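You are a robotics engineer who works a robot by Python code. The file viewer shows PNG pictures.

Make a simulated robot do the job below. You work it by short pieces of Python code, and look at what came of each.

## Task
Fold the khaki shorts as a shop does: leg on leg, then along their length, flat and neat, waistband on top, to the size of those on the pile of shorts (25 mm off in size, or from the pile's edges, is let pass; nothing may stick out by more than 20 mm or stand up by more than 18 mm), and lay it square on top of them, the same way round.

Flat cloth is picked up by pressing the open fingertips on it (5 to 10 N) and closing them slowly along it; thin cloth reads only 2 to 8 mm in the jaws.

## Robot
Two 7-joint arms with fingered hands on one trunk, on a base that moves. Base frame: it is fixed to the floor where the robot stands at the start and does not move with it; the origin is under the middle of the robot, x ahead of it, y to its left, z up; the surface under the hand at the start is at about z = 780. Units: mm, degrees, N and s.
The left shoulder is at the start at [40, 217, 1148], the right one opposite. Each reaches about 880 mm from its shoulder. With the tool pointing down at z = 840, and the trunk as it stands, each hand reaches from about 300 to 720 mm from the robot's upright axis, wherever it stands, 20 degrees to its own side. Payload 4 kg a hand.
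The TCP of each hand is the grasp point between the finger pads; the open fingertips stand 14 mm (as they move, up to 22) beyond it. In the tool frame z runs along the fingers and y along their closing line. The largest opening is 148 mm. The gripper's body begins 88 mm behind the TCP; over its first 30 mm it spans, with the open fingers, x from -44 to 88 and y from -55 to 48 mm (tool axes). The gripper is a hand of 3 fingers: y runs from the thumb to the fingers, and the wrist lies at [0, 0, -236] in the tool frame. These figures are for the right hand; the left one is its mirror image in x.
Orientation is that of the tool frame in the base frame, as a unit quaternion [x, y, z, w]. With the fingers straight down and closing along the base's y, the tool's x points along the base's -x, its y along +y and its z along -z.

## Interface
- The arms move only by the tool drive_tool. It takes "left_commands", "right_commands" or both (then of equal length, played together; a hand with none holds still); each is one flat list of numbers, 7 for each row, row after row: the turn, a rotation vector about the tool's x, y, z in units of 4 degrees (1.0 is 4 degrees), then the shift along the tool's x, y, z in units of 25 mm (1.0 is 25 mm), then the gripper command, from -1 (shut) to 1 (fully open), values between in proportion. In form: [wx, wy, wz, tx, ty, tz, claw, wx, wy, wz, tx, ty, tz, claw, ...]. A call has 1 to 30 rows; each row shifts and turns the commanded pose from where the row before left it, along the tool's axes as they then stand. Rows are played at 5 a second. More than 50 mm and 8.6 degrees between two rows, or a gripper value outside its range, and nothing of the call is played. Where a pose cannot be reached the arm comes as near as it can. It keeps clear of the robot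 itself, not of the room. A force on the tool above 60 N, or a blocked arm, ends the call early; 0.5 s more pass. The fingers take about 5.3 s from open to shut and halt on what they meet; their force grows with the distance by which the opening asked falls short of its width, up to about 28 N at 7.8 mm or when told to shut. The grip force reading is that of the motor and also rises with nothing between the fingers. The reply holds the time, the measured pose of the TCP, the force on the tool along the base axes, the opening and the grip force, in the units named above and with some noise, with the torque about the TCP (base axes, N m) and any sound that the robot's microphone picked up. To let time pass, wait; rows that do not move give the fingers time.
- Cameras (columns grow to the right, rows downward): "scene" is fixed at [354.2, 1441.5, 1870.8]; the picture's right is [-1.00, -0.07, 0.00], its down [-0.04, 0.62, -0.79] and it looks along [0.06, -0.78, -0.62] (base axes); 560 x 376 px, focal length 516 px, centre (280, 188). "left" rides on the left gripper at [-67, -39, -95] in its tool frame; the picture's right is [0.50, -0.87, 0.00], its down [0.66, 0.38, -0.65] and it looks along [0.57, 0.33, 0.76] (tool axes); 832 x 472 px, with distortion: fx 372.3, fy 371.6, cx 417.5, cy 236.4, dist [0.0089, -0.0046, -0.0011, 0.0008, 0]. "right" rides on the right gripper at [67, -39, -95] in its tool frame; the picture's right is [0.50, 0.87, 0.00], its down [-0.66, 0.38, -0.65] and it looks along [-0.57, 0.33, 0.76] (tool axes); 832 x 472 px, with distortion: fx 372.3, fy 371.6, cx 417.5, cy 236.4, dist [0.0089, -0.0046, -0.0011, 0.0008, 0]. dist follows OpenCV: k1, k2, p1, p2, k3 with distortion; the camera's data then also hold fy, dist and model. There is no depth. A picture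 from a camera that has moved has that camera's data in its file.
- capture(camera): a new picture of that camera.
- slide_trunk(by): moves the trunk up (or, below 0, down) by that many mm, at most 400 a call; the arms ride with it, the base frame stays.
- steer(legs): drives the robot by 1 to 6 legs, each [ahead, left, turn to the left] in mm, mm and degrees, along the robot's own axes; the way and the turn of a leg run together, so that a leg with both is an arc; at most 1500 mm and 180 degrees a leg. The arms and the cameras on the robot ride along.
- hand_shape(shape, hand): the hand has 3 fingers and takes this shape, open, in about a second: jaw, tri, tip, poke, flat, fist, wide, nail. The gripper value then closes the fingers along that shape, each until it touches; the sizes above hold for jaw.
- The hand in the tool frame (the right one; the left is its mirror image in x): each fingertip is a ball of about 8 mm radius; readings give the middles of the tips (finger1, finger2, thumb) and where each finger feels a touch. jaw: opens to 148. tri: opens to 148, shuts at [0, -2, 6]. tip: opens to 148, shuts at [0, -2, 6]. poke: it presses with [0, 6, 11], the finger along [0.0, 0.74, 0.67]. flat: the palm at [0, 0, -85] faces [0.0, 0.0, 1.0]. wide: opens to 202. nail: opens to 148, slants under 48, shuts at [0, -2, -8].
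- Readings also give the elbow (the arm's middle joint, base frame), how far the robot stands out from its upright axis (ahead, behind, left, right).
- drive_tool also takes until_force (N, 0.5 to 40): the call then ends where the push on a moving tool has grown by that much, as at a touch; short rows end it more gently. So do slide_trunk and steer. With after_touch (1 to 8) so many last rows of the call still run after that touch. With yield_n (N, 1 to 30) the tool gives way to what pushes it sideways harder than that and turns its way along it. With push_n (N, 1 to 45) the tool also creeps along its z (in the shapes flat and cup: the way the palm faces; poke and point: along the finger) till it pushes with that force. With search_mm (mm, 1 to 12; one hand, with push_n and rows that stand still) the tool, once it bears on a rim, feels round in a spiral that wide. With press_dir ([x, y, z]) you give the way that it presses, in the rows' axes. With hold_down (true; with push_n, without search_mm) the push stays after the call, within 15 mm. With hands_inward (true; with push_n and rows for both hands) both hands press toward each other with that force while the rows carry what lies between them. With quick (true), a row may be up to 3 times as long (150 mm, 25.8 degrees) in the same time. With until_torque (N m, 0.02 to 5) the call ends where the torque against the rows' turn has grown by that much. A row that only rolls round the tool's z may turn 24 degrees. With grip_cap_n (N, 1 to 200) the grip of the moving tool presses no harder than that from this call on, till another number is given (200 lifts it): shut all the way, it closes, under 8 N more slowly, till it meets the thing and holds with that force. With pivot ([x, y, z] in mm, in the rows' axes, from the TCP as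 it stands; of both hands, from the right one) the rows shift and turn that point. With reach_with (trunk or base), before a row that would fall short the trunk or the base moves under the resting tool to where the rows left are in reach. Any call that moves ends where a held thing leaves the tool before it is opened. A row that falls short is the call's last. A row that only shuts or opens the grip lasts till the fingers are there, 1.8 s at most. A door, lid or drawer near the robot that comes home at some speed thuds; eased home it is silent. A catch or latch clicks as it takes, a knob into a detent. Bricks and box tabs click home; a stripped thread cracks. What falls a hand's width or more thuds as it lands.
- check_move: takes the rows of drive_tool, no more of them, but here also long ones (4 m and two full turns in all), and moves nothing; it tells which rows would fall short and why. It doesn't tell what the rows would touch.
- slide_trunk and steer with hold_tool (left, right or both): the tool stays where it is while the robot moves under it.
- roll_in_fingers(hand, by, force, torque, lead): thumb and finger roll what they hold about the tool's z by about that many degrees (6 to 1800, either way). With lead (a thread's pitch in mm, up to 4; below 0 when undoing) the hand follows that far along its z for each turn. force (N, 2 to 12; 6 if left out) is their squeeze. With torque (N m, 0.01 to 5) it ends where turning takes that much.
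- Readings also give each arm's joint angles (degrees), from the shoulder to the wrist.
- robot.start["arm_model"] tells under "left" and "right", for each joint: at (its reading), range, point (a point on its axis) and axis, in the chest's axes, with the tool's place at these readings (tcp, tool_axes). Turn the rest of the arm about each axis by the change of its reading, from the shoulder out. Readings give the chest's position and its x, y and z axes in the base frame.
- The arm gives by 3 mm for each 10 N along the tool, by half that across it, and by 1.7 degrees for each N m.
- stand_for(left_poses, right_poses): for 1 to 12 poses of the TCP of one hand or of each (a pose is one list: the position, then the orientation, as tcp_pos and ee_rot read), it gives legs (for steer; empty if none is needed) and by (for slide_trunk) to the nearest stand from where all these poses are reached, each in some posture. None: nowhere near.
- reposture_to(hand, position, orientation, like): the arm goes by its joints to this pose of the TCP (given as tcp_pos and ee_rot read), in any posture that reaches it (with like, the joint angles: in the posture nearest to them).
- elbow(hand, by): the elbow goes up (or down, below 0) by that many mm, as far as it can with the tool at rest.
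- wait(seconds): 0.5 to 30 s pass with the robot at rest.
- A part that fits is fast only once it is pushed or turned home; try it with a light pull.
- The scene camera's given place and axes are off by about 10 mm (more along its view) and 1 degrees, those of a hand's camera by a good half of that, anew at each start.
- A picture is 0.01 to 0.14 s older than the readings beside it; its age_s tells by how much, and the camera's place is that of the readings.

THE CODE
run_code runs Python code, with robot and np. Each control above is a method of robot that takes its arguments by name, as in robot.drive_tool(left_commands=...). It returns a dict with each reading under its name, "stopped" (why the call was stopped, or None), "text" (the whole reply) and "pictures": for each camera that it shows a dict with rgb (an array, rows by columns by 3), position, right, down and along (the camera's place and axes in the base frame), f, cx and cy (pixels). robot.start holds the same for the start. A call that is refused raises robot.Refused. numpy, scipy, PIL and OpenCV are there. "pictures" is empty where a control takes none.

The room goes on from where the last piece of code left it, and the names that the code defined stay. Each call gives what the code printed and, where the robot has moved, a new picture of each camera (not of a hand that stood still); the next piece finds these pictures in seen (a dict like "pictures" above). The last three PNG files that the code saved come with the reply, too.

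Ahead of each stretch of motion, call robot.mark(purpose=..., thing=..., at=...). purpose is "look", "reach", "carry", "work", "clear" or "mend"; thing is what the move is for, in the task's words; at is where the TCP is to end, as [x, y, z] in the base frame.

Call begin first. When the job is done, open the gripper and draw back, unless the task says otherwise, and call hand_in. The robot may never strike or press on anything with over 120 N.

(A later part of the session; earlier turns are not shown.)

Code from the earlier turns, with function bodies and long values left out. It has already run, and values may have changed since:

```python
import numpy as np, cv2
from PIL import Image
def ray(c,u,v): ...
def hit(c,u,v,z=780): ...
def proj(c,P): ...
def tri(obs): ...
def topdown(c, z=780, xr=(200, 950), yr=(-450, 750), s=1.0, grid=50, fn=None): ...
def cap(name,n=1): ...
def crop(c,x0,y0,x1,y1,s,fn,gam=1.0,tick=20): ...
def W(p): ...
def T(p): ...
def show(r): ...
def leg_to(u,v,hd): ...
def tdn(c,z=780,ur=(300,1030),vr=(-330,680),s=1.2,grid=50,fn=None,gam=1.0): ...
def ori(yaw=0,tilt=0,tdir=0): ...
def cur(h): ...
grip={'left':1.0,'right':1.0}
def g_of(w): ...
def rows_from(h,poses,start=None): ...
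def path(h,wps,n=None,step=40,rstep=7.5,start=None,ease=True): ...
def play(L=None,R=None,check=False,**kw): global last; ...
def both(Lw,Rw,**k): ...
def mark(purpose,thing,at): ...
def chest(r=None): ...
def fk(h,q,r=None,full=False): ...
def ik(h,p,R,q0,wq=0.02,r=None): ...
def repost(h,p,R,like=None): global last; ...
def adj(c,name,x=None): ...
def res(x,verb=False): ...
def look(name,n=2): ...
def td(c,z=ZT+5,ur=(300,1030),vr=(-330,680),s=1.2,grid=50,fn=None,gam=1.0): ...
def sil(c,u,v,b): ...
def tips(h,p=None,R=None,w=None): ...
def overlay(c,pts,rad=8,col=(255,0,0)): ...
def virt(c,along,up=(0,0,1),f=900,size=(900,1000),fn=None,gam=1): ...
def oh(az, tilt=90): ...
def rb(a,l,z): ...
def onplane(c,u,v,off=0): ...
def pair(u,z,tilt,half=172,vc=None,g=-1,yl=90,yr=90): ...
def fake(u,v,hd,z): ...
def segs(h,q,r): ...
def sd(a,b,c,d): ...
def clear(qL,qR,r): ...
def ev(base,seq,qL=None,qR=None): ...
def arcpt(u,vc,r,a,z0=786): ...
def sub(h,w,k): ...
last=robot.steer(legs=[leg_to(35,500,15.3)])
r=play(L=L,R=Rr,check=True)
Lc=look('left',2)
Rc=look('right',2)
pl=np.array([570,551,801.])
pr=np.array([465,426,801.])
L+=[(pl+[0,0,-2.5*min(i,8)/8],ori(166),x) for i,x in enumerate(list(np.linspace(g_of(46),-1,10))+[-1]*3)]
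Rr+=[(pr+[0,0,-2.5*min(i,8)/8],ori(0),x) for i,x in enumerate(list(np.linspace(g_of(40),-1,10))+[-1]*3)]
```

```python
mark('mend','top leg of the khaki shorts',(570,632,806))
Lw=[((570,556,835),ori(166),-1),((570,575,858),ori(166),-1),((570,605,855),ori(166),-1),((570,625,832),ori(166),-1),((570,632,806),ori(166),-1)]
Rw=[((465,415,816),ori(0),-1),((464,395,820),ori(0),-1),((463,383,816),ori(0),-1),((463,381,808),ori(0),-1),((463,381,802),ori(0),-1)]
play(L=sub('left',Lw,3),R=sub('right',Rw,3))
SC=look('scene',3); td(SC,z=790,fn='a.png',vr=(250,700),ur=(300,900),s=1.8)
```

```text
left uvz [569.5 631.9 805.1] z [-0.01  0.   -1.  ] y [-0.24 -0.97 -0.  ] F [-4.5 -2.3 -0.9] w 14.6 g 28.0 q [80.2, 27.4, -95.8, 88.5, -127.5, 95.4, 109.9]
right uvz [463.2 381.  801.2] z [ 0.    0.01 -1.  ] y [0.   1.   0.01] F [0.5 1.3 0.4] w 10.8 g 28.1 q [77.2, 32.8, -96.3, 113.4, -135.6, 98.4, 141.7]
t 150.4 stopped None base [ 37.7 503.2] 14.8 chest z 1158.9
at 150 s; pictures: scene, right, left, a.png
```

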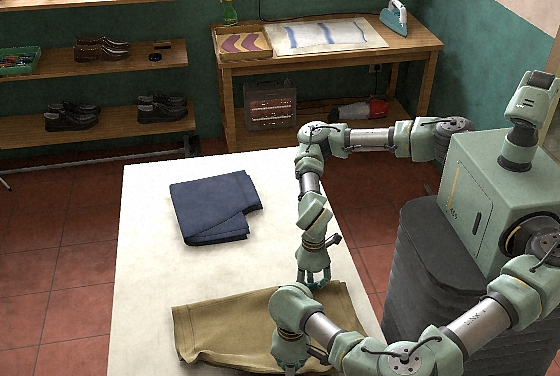

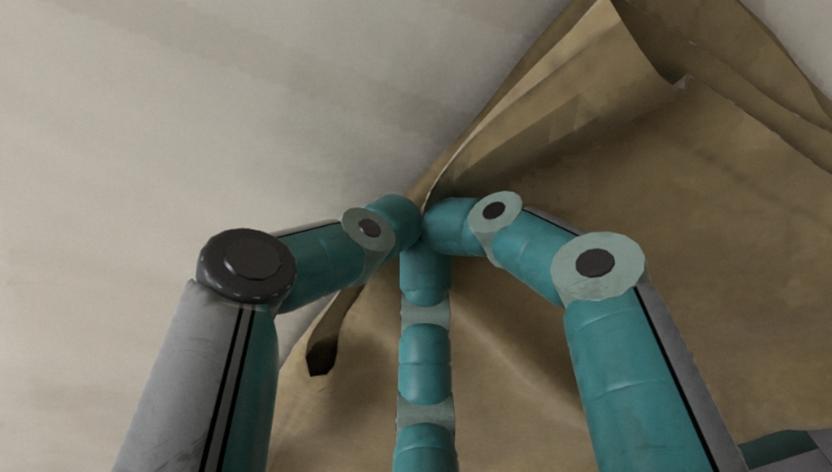

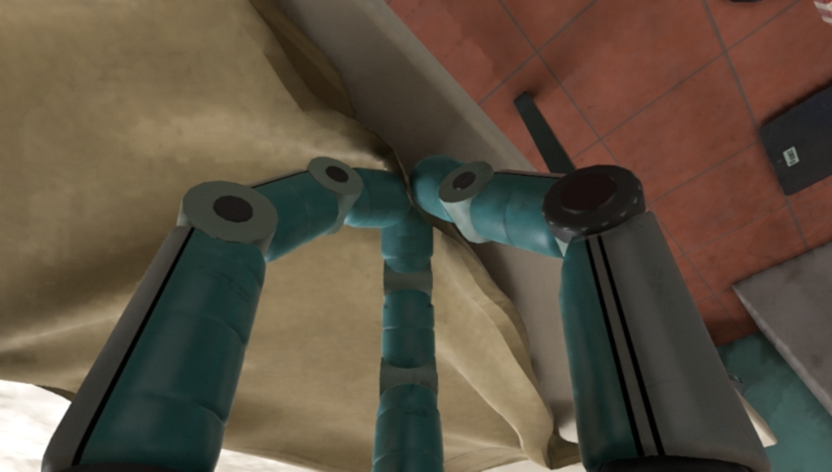

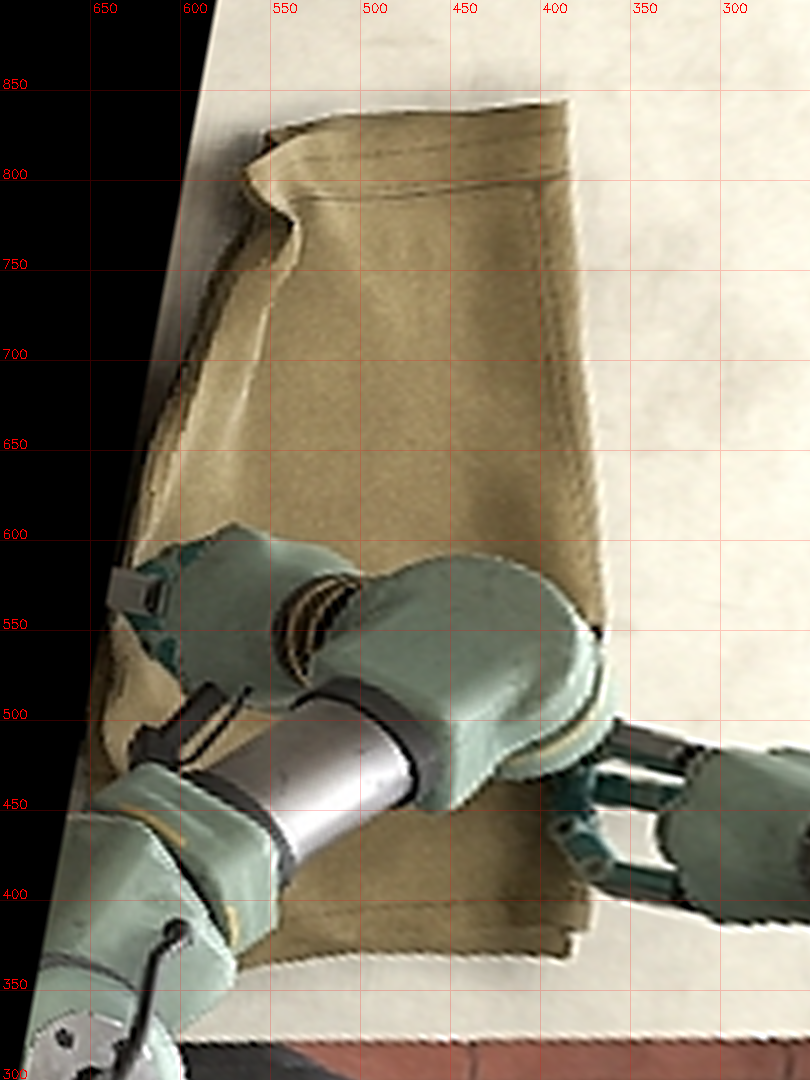

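```python
def release(moves,w=34,n=5):
    out={}
    for h,(lift,wps,k) in moves.items():
        p,R=cur(h); w0=last[h+'_gripper_width']
        s=[(p+np.array(lift)*i/n,R,g_of(w0+(w-w0)*min(1,i/(n-1)))) for i in range(1,n+1)]
        grip[h]=g_of(w)
        for wp,kk in zip(wps,k):
            s+=path(h,[wp],n=kk,start=s[-1][:2]); grip[h]=s[-1][2]
        out[h]=s
    return out
mark('clear','top leg of the khaki shorts',(420,640,980))
m=release({'left':((0,0,4),[((570,645,835),None),((400,650,990),ori(175),g_of(70))],(3,8)),
           'right':((0,0,4),[((463,370,832),None),((400,330,990),ori(5),g_of(70))],(3,8))})
play(L=m['left'],R=m['right'])
SC=look('scene',3); Lc=look('left',2); Rc=look('right',2)
Image.fromarray(np.hstack([td(c,z=790,vr=(330,700),ur=(320,880),s=1.5) for c in (SC,Lc,Rc)])).save('a.png')
```

```text
left uvz [400.1 650.7 988.5] z [ 0. -0. -1.] y [-0.09 -1.    0.  ] F [-4.1 -0.  -2. ] w 68.9 g 0.0 q [96.3, 39.7, -82.8, 131.7, -118.3, 116.6, 139.4]
right uvz [400.  330.  990.7] z [-0.  0. -1.] y [-0.09  1.    0.  ] F [-0.1  0.4 -0.2] w 69.9 g 0.0 q [99.5, 43.9, -86.5, 131.7, -115.7, 113.8, 135.2]
t 155.3 stopped None base [ 37.7 503.2] 14.8 chest z 1158.4
at 155 s; pictures: scene, right, left, a.png
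```

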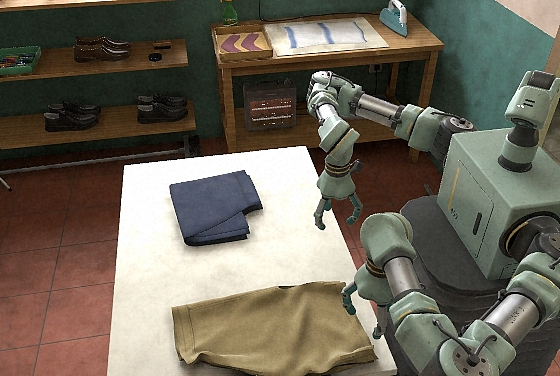

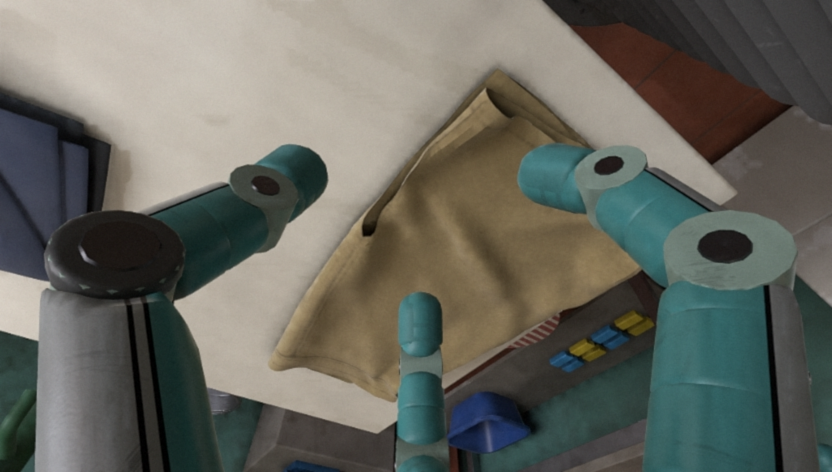

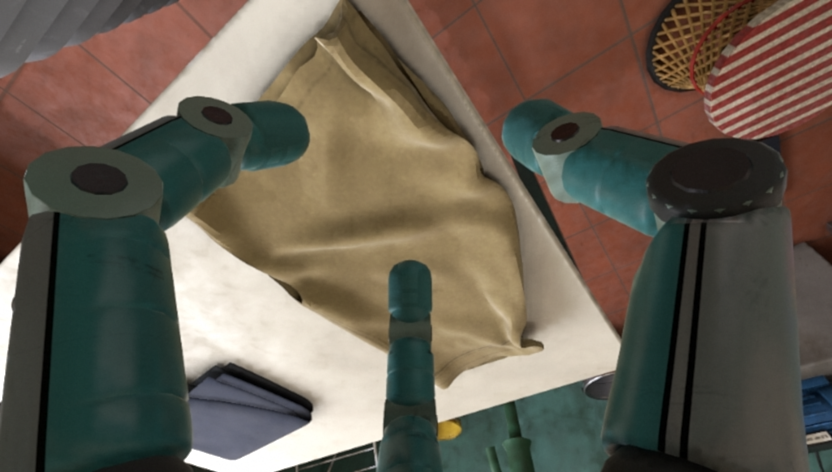

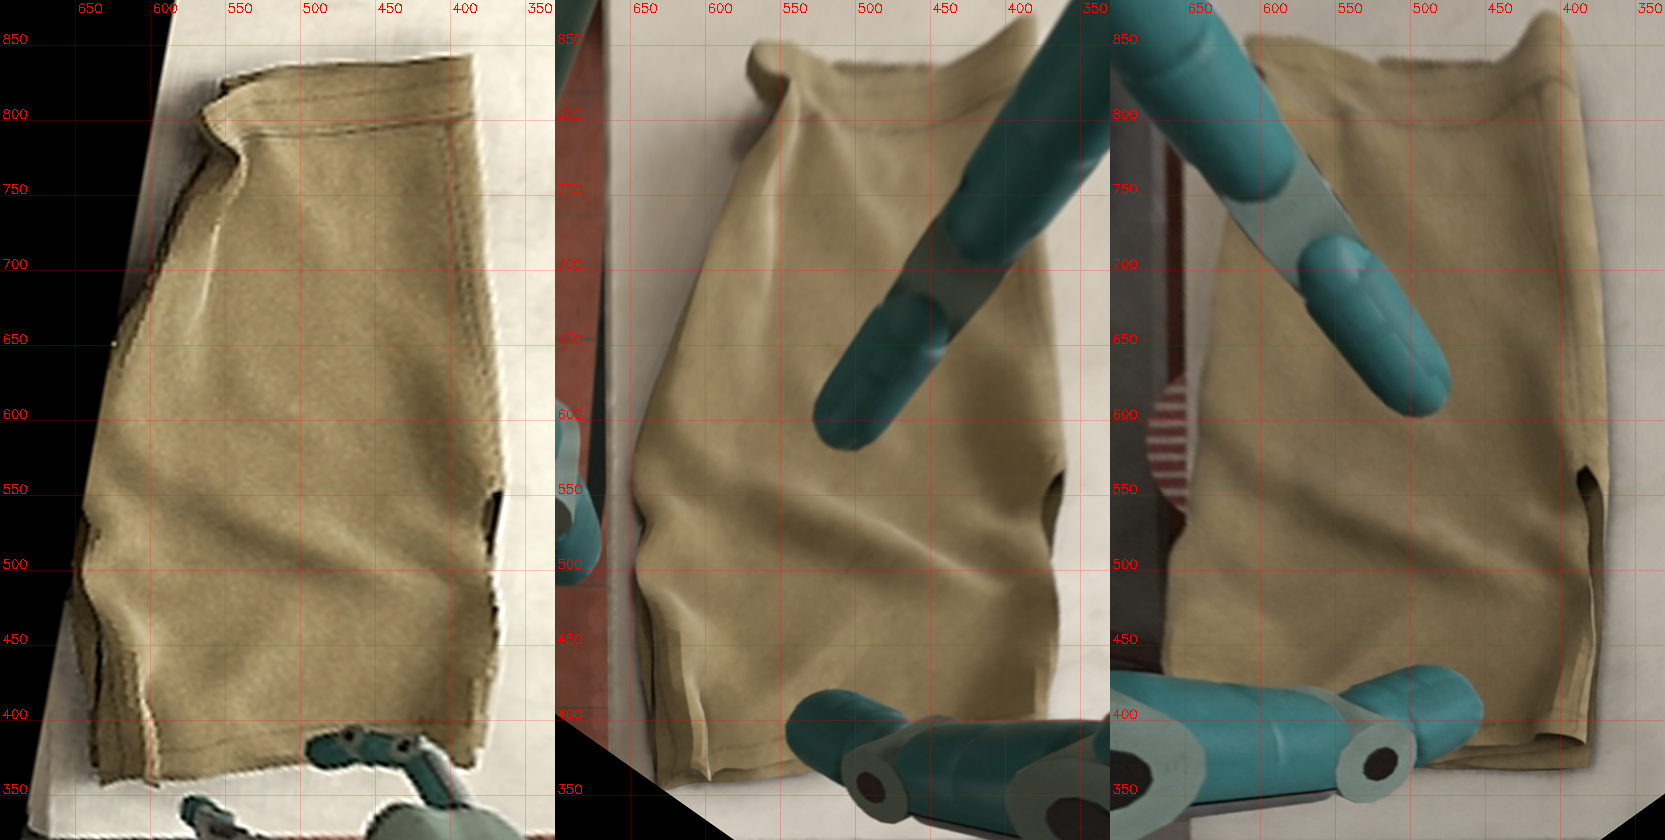

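```python
crop(Lc,250,0,540,230,4.5,'a.png',0.8)
crop(SC,160,275,390,376,6,'b.png',0.7,10)
crop(Lc,420,280,570,400,6,'c.png',0.8)
print(tri([(Lc,316,38),(SC,371.5,347.5)]), tri([(Lc,345,-1),(SC,372,361)]))
```

```text
(array([360.50433303, 596.19360765, 783.46136642]), [1.1755231399801152, 1.1755231399798787]) (array([359.54296937, 620.15731502, 756.22957151]), [3.9309338636315143, 3.9309338636315743])
at 155 s; pictures: a.png, b.png, c.png
```

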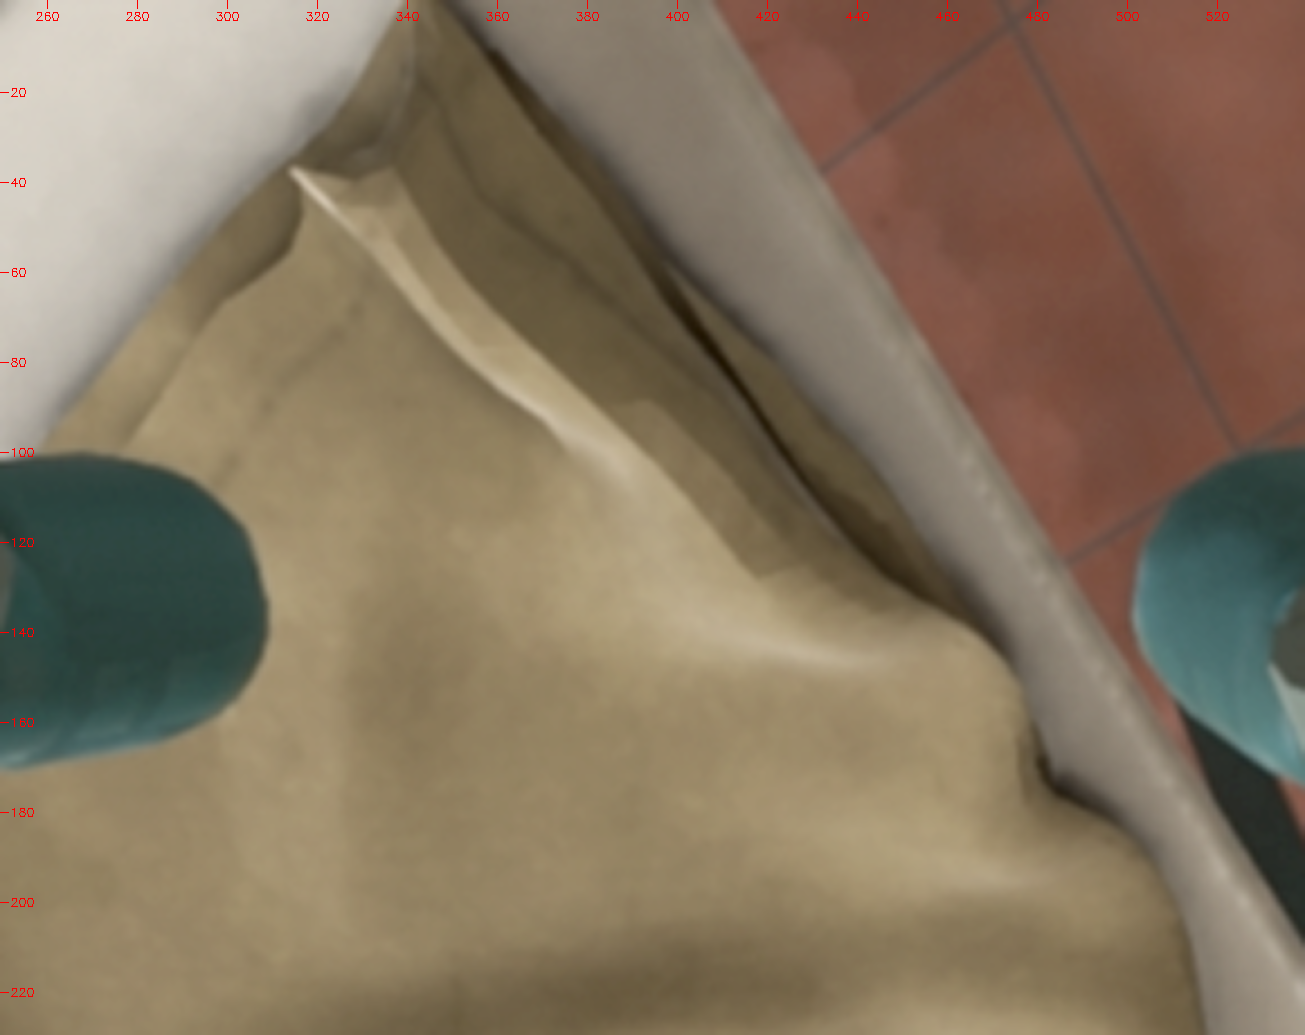

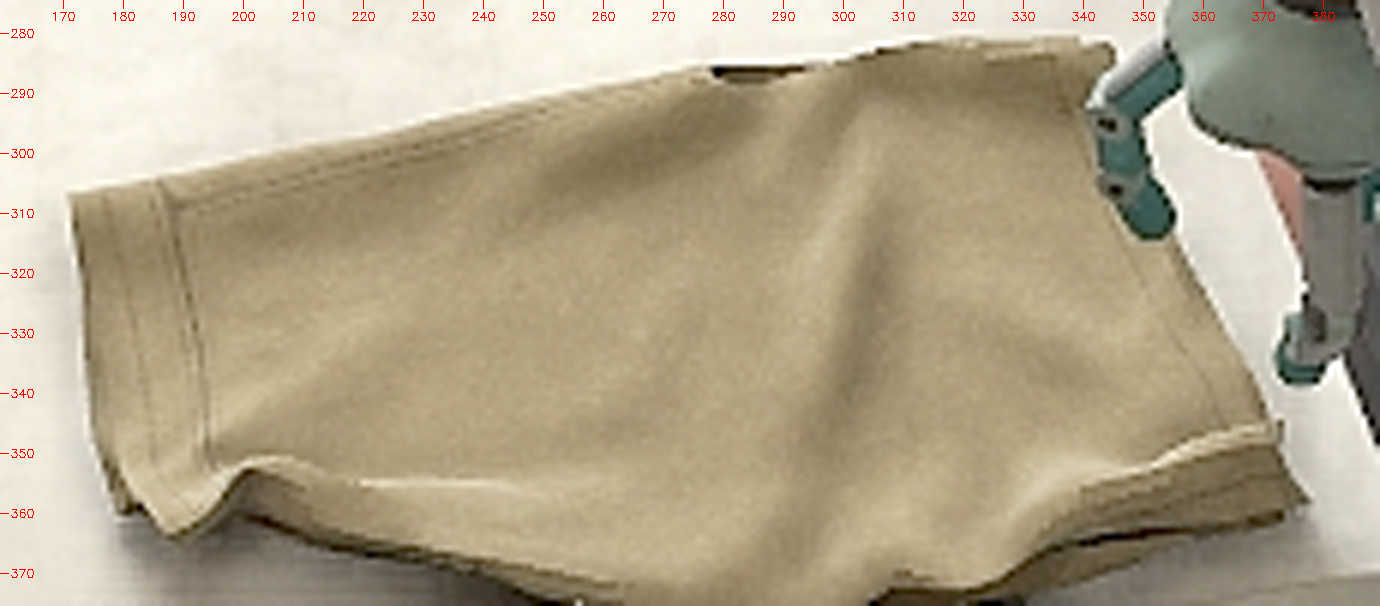

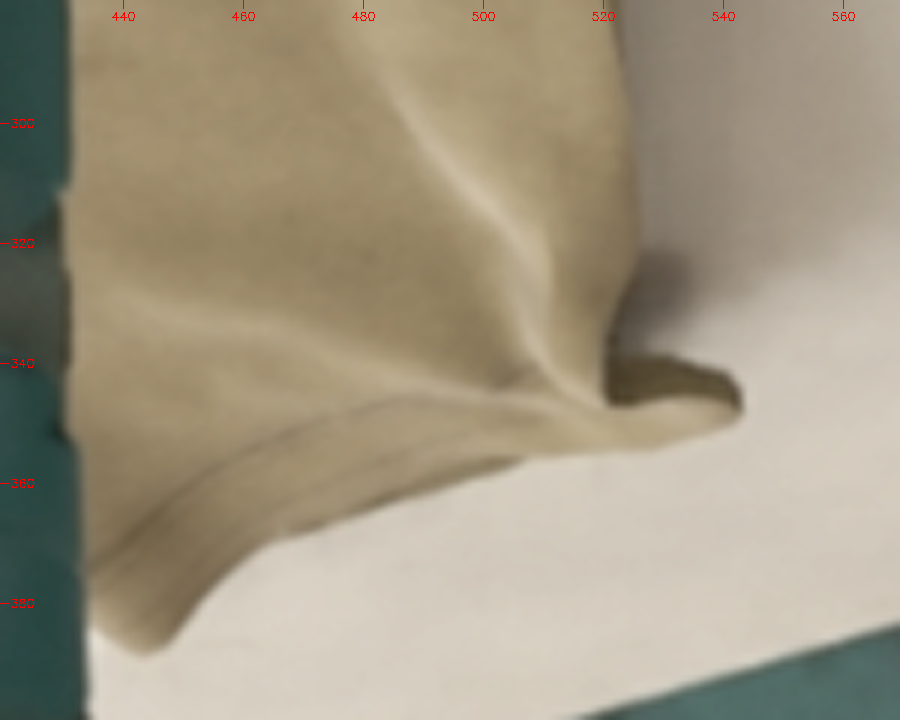

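```python
mark('reach','hems of the khaki shorts',(370,620,840))
L,Rr=both([((370,620,840),ori(92),g_of(52))],[((378,402,840),ori(90),g_of(56))])
r=play(L=L,R=Rr,check=True)
if 'every row' in r['text']: play(L=L,R=Rr)
Lc=look('left',2); Rc=look('right',2)
crop(overlay(Lc,tips('left',(370,620,795),ori(92),52)),240,0,600,330,3.3,'a.png',0.8)
crop(overlay(Rc,tips('right',(378,402,795),ori(90),56)),240,0,600,330,3.3,'b.png',0.8)
```

```text
every row is in reach
left fingertips at the last pose, as now bent (base frame): [[166.0, 723.0, 834.0], [188.0, 652.0, 834.0], [238.0, 706.0, 834.0]]
right fingertips at the last pose, as now bent (base frame): [[250.0, 444.0, 833.0], [231.0, 516.0, 833.0], [303.0, 497.0, 833.0]]
left uvz [370.4 619.1 839.9] z [-0.  0. -1.] y [-1.   -0.04  0.  ] F [-2.9  0.4 -1.8] w 52.9 g 0.1 q [88.2, 32.1, -106.8, 134.7, -132.0, 94.0, 78.5]
right uvz [377.8 401.7 838.8] z [ 0.   -0.01 -1.  ] y [-1. -0. -0.] F [ 2.2 -2.1  1. ] w 55.6 g 0.0 q [89.9, 28.7, -108.3, 131.8, -130.2, 91.7, 77.0]
t 159.1 stopped None base [ 37.7 503.2] 14.8 chest z 1157.6
at 159 s; pictures: scene, right, left, a.png, b.png
```

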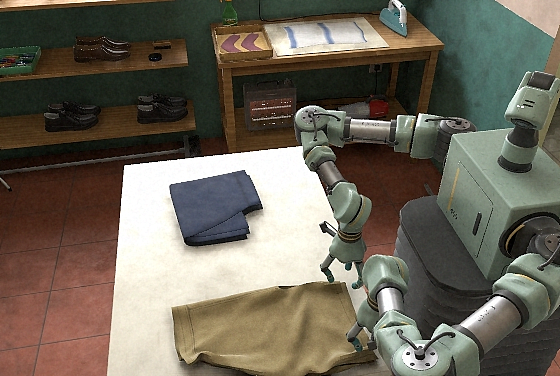

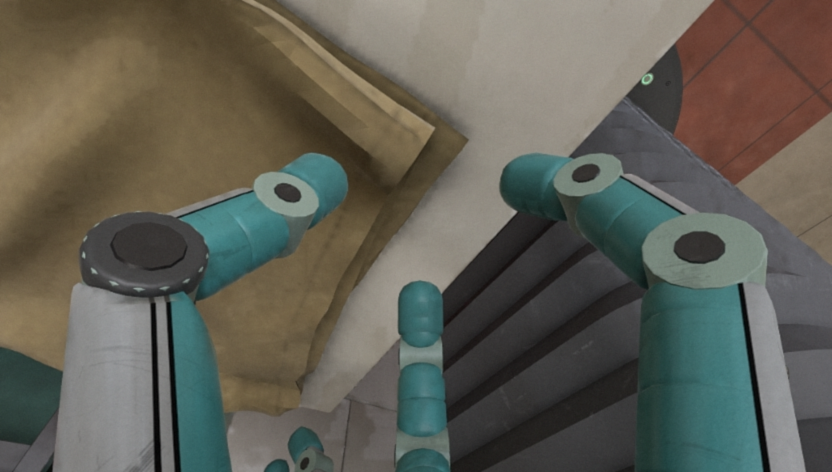

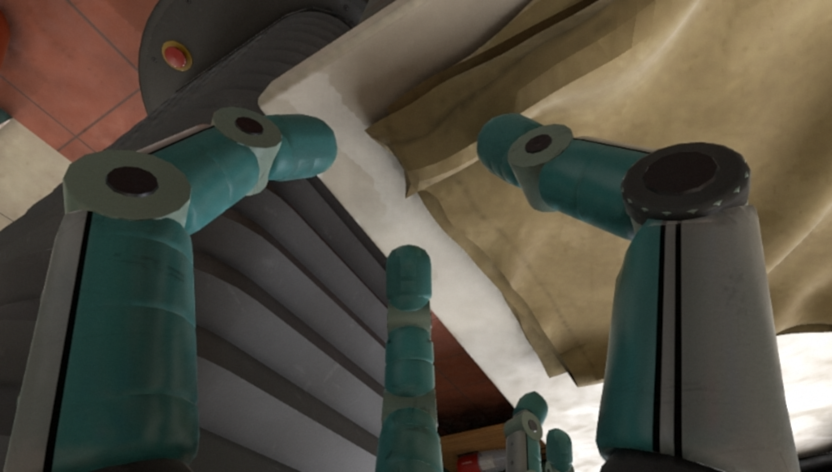

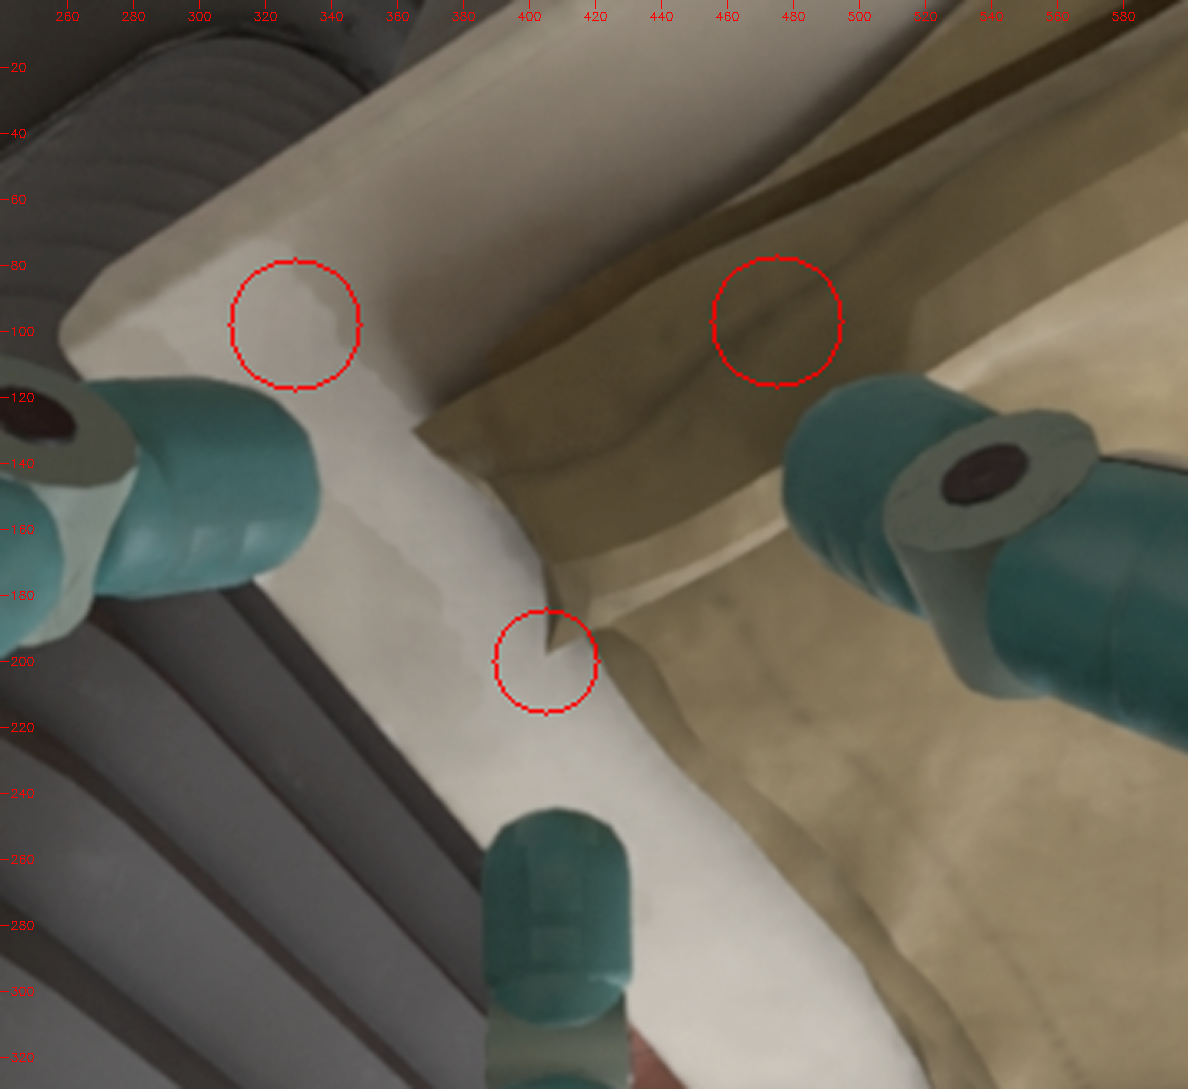

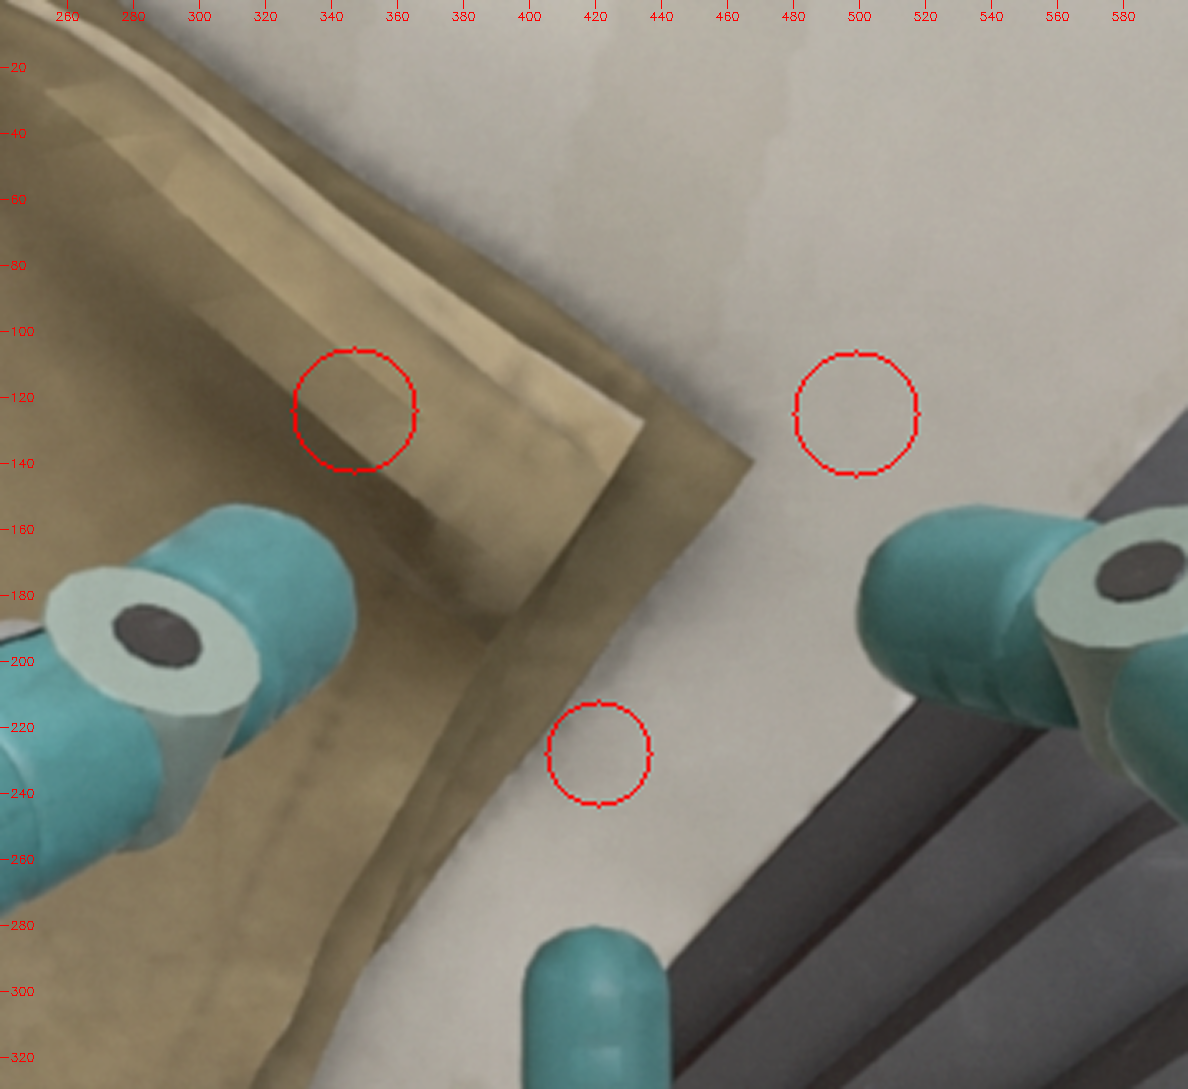

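```python
mark('reach','hems of the khaki shorts',(389,606,797))
pl=np.array([389,606,802.]); pr=np.array([393,411,802.])
play(L=path('left',[(pl+[0,0,18],ori(92),g_of(54)),(pl,ori(92),g_of(54))],n=5),R=path('right',[(pr+[0,0,18],ori(90),g_of(56)),(pr,ori(90),g_of(56))],n=5))
(pl,Rl),(pr,Rr_)=cur('left'),cur('right')
play(L=[(pl,Rl,g_of(54))]*5,R=[(pr,Rr_,g_of(56))]*5,push_n=8)
```

```text
left uvz [389.1 605.7 802.6] z [ 0. -0. -1.] y [-1.   -0.04 -0.  ] F [-3.3 -0.1 -1. ] w 54.5 g 0.1 q [84.0, 29.5, -108.7, 128.0, -135.3, 91.3, 77.0]
right uvz [393.1 410.8 802.3] z [ 0.  0. -1.] y [-1. -0. -0.] F [ 1.9 -1.7  1.6] w 55.6 g 0.1 q [85.6, 27.2, -110.1, 126.0, -133.2, 88.8, 75.3]
t 160.6 stopped None base [ 37.7 503.2] 14.8 chest z 1157.6
left uvz [389.6 605.4 797.6] z [ 0.01 -0.01 -1.  ] y [-1.   -0.04 -0.01] F [-3.9  0.5  8. ] w 54.0 g 0.1 q [83.3, 29.7, -108.9, 127.7, -136.3, 90.7, 77.1]
right uvz [392.8 411.4 798.1] z [ 0.  0. -1.] y [-1. -0. -0.] F [ 3.  -2.5  4.3] w 57.5 g 0.1 q [85.0, 27.0, -110.4, 125.7, -133.8, 88.5, 75.4]
t 162.0 stopped None base [ 37.7 503.2] 14.8 chest z 1157.6
at 162 s; pictures: scene, right, left
```

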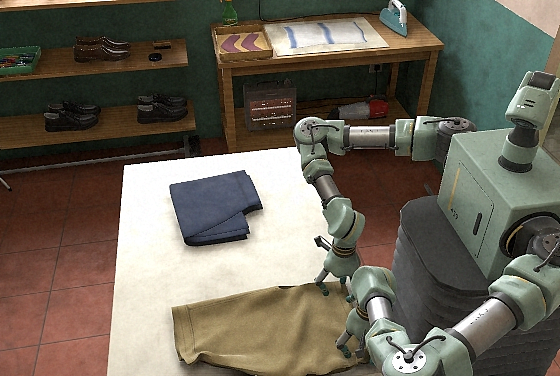

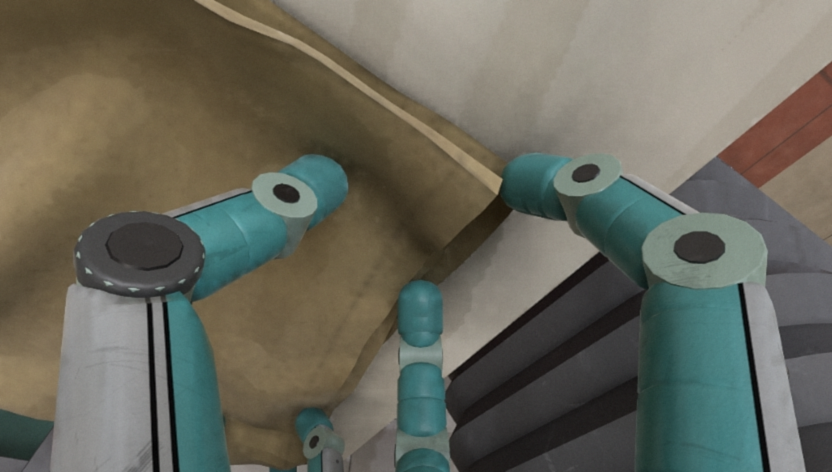

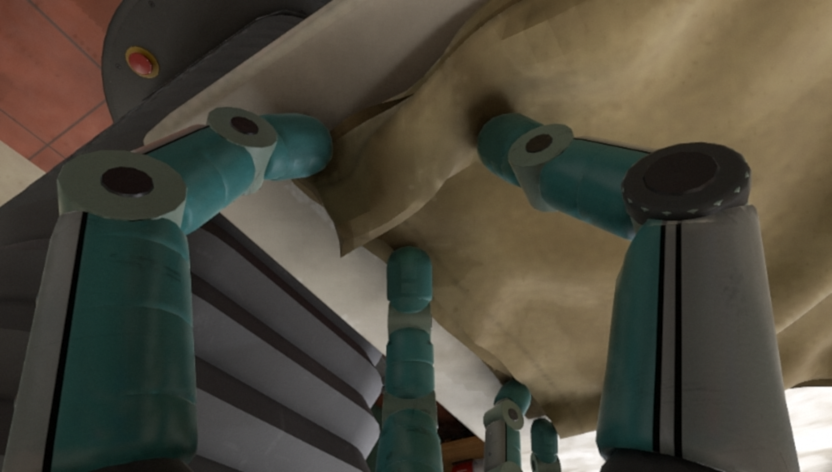

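```python
show(last)
(pl,Rl),(pr,Rr_)=cur('left'),cur('right')
gl=[g_of(54)]*2+list(np.linspace(g_of(54),-1,14)[1:])+[-1]*3
gr=[g_of(56)]*2+list(np.linspace(g_of(56),-1,14)[1:])+[-1]*3
play(L=[(pl,Rl,x) for x in gl],R=[(pr,Rr_,x) for x in gr],push_n=8)
print(last['left_fingertips'],last['right_fingertips'])
mark('work','legs of the khaki shorts',(395,608,832))
play(L=path('left',[((395,608,832),ori(92),-1)],n=4),R=path('right',[((398,409,832),ori(90),-1)],n=4))
Lc=look('left',2); Rc=look('right',2)
crop(Lc,240,40,600,340,3.3,'a.png',0.7); crop(Rc,240,40,600,340,3.3,'b.png',0.7)
```

```text
left uvz [389.6 605.4 797.6] z [ 0.01 -0.01 -1.  ] y [-1.   -0.04 -0.01] F [-3.9  0.5  8. ] w 54.0 g 0.1 q [83.3, 29.7, -108.9, 127.7, -136.3, 90.7, 77.1]
right uvz [392.8 411.4 798.1] z [ 0.  0. -1.] y [-1. -0. -0.] F [ 3.  -2.5  4.3] w 57.5 g 0.1 q [85.0, 27.0, -110.4, 125.7, -133.8, 88.5, 75.4]
t 162.0 stopped None base [ 37.7 503.2] 14.8 chest z 1157.6
left uvz [390.3 604.2 795.9] z [ 0.01 -0.01 -1.  ] y [-1.   -0.03 -0.01] F [-1.2 -2.3  7.7] w 18.1 g 28.4 q [83.0, 29.5, -108.9, 127.5, -136.7, 90.8, 77.1]
right uvz [393.4 411.8 794.9] z [ 0.01  0.01 -1.  ] y [-1.   -0.   -0.01] F [ 2.9 -0.6  8.5] w 20.0 g 27.8 q [84.6, 27.0, -110.5, 125.3, -134.2, 88.4, 75.3]
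t 169.3 stopped None base [ 37.7 503.2] 14.8 chest z 1157.6
[[-7.4, 3.6, 1.6], [9.2, 4.6, 2.3], [-0.2, -11.7, 3.0]] [[8.0, 2.7, 1.7], [-9.2, 4.5, 2.2], [0.0, -10.0, 2.1]]
left uvz [394.4 607.4 828. ] z [-0.01  0.01 -1.  ] y [-1.   -0.03  0.01] F [-2.4 -5.4 -1.8] w 18.1 g 28.3 q [86.9, 30.1, -106.5, 128.3, -131.1, 93.1, 74.5]
right uvz [397.8 410.1 829. ] z [ 0. -0. -1.] y [-1.  0. -0.] F [1.9 3.  0.2] w 19.4 g 27.7 q [88.5, 27.7, -107.9, 126.9, -129.7, 90.8, 73.9]
t 170.6 stopped None base [ 37.7 503.2] 14.8 chest z 1157.5
at 171 s; pictures: scene, right, left, a.png, b.png
```

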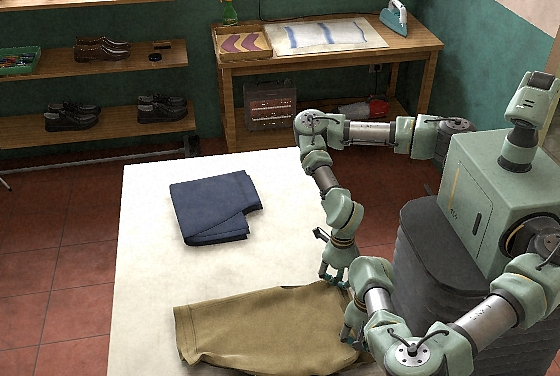

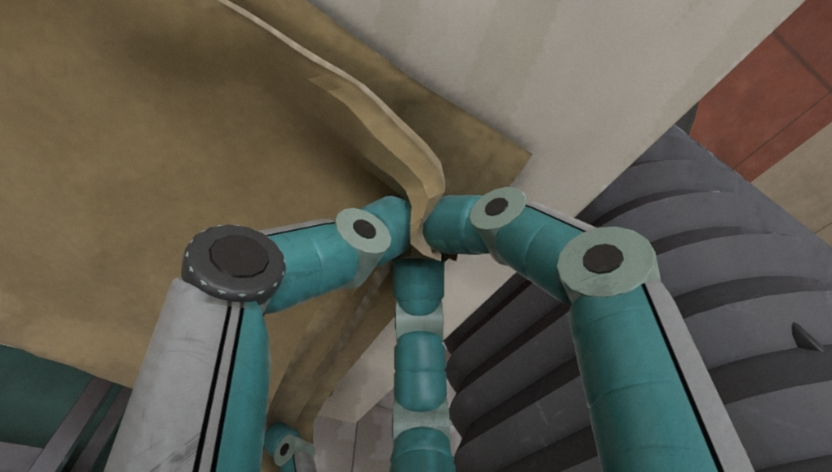

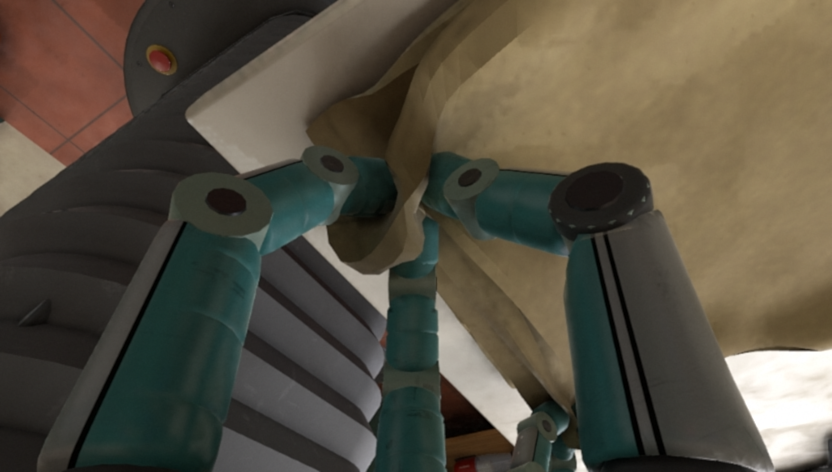

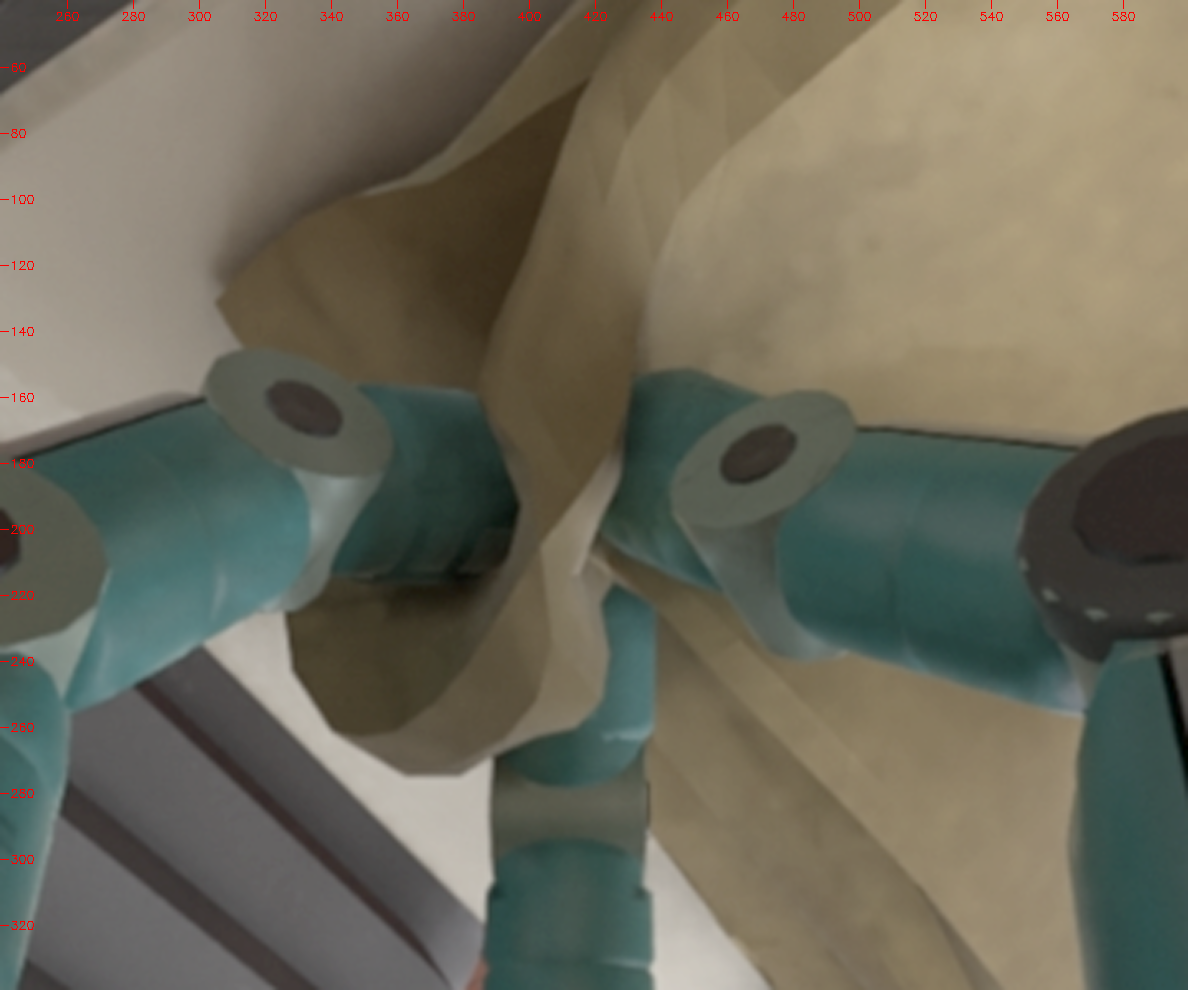

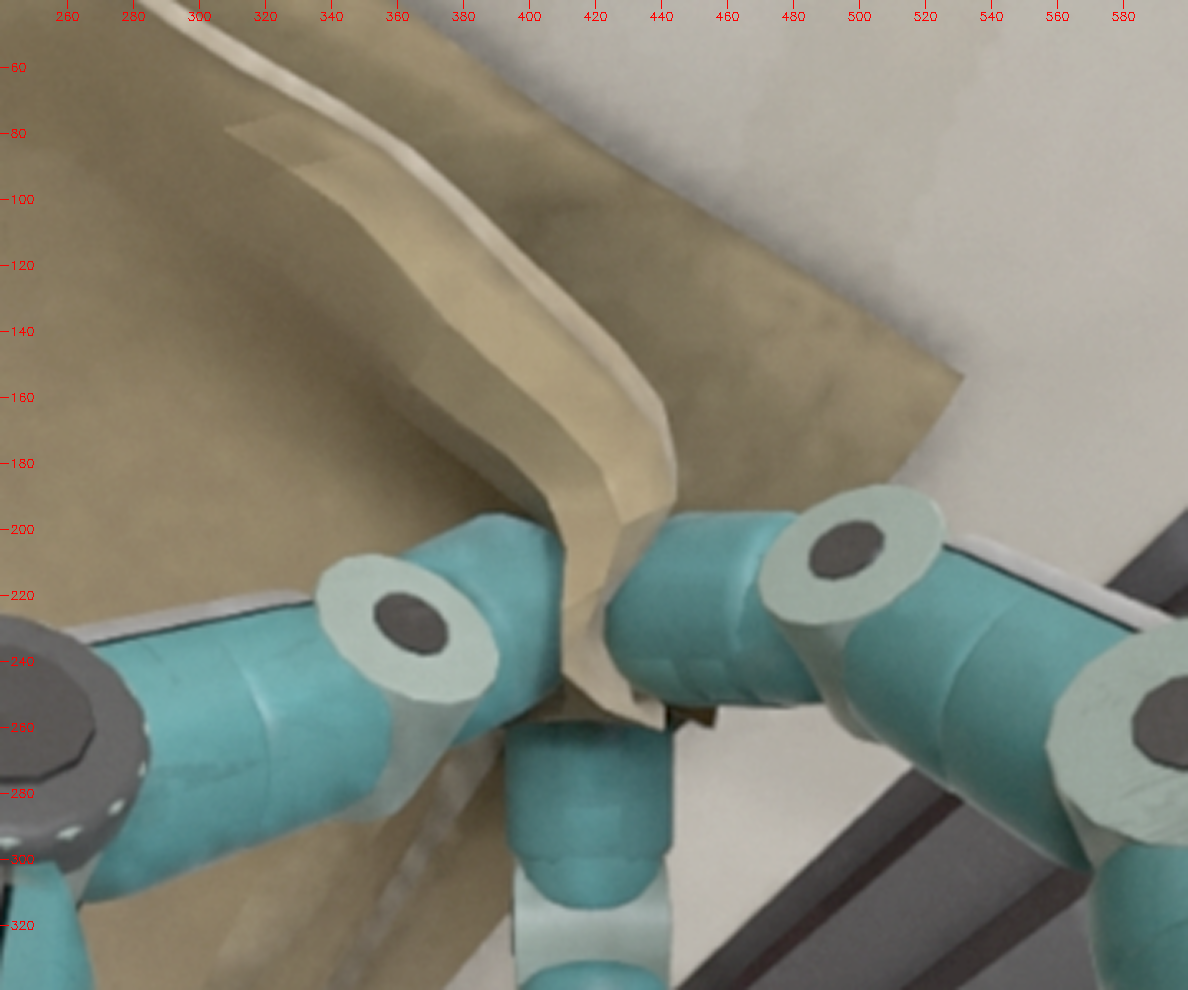

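```python
def flipw(u0,v0,u1,v1,yaw0,yaw1,H=160,tilt=20,z1=806):
    w=[]
    for s,h in ((0.10,0.55),(0.28,0.88),(0.5,1.0),(0.72,0.80),(0.90,0.42),(1.0,0.0)):
        w.append(((u0+(u1-u0)*s,v0+(v1-v0)*s,z1+(H-(z1-786))*h),ori(yaw0+(yaw1-yaw0)*s,tilt*s*s,0),-1))
    return w
Lw=flipw(394,604,718,616,92,96); Rw=flipw(398,411,738,424,90,95)
L=sub('left',Lw,3); Rr=sub('right',Rw,3)
print([round(np.linalg.norm(a[0]-b[0])) for a,b in zip(L,Rr)])
r=play(L=L,R=Rr,check=True)
if 'every row' in r['text']:
    mark('work','top leg of the khaki shorts',(718,616,806)); play(L=L,R=Rr)
SC=look('scene',3); td(SC,z=790,fn='a.png',vr=(250,700),ur=(300,900),s=1.8)
```

```text
[196, 194, 193, 193, 193, 193, 193, 193, 193, 193, 193, 193, 193, 193, 193, 193, 193, 193]
every row is in reach
left fingertips at the last pose, as now bent (base frame): [[527.0, 789.0, 802.0], [533.0, 773.0, 802.0], [544.0, 788.0, 807.0]]
right fingertips at the last pose, as now bent (base frame): [[604.0, 590.0, 803.0], [598.0, 606.0, 801.0], [613.0, 602.0, 806.0]]
left uvz [717.2 618.  806.2] z [ 0.34  0.   -0.94] y [-0.94 -0.1  -0.34] F [-3.2 -2.9 -1.7] w 18.1 g 28.3 q [82.9, 17.5, -102.2, 65.6, -127.8, 73.0, 41.3]
right uvz [738.4 422.9 805.5] z [ 0.34 -0.   -0.94] y [-0.94 -0.09 -0.33] F [1.1 2.2 1.5] w 19.2 g 28.1 q [83.2, 8.4, -104.6, 52.1, -120.9, 70.5, 25.0]
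t 175.2 stopped None base [ 37.7 503.2] 14.8 chest z 1157.6
at 175 s; pictures: scene, right, left, a.png
```

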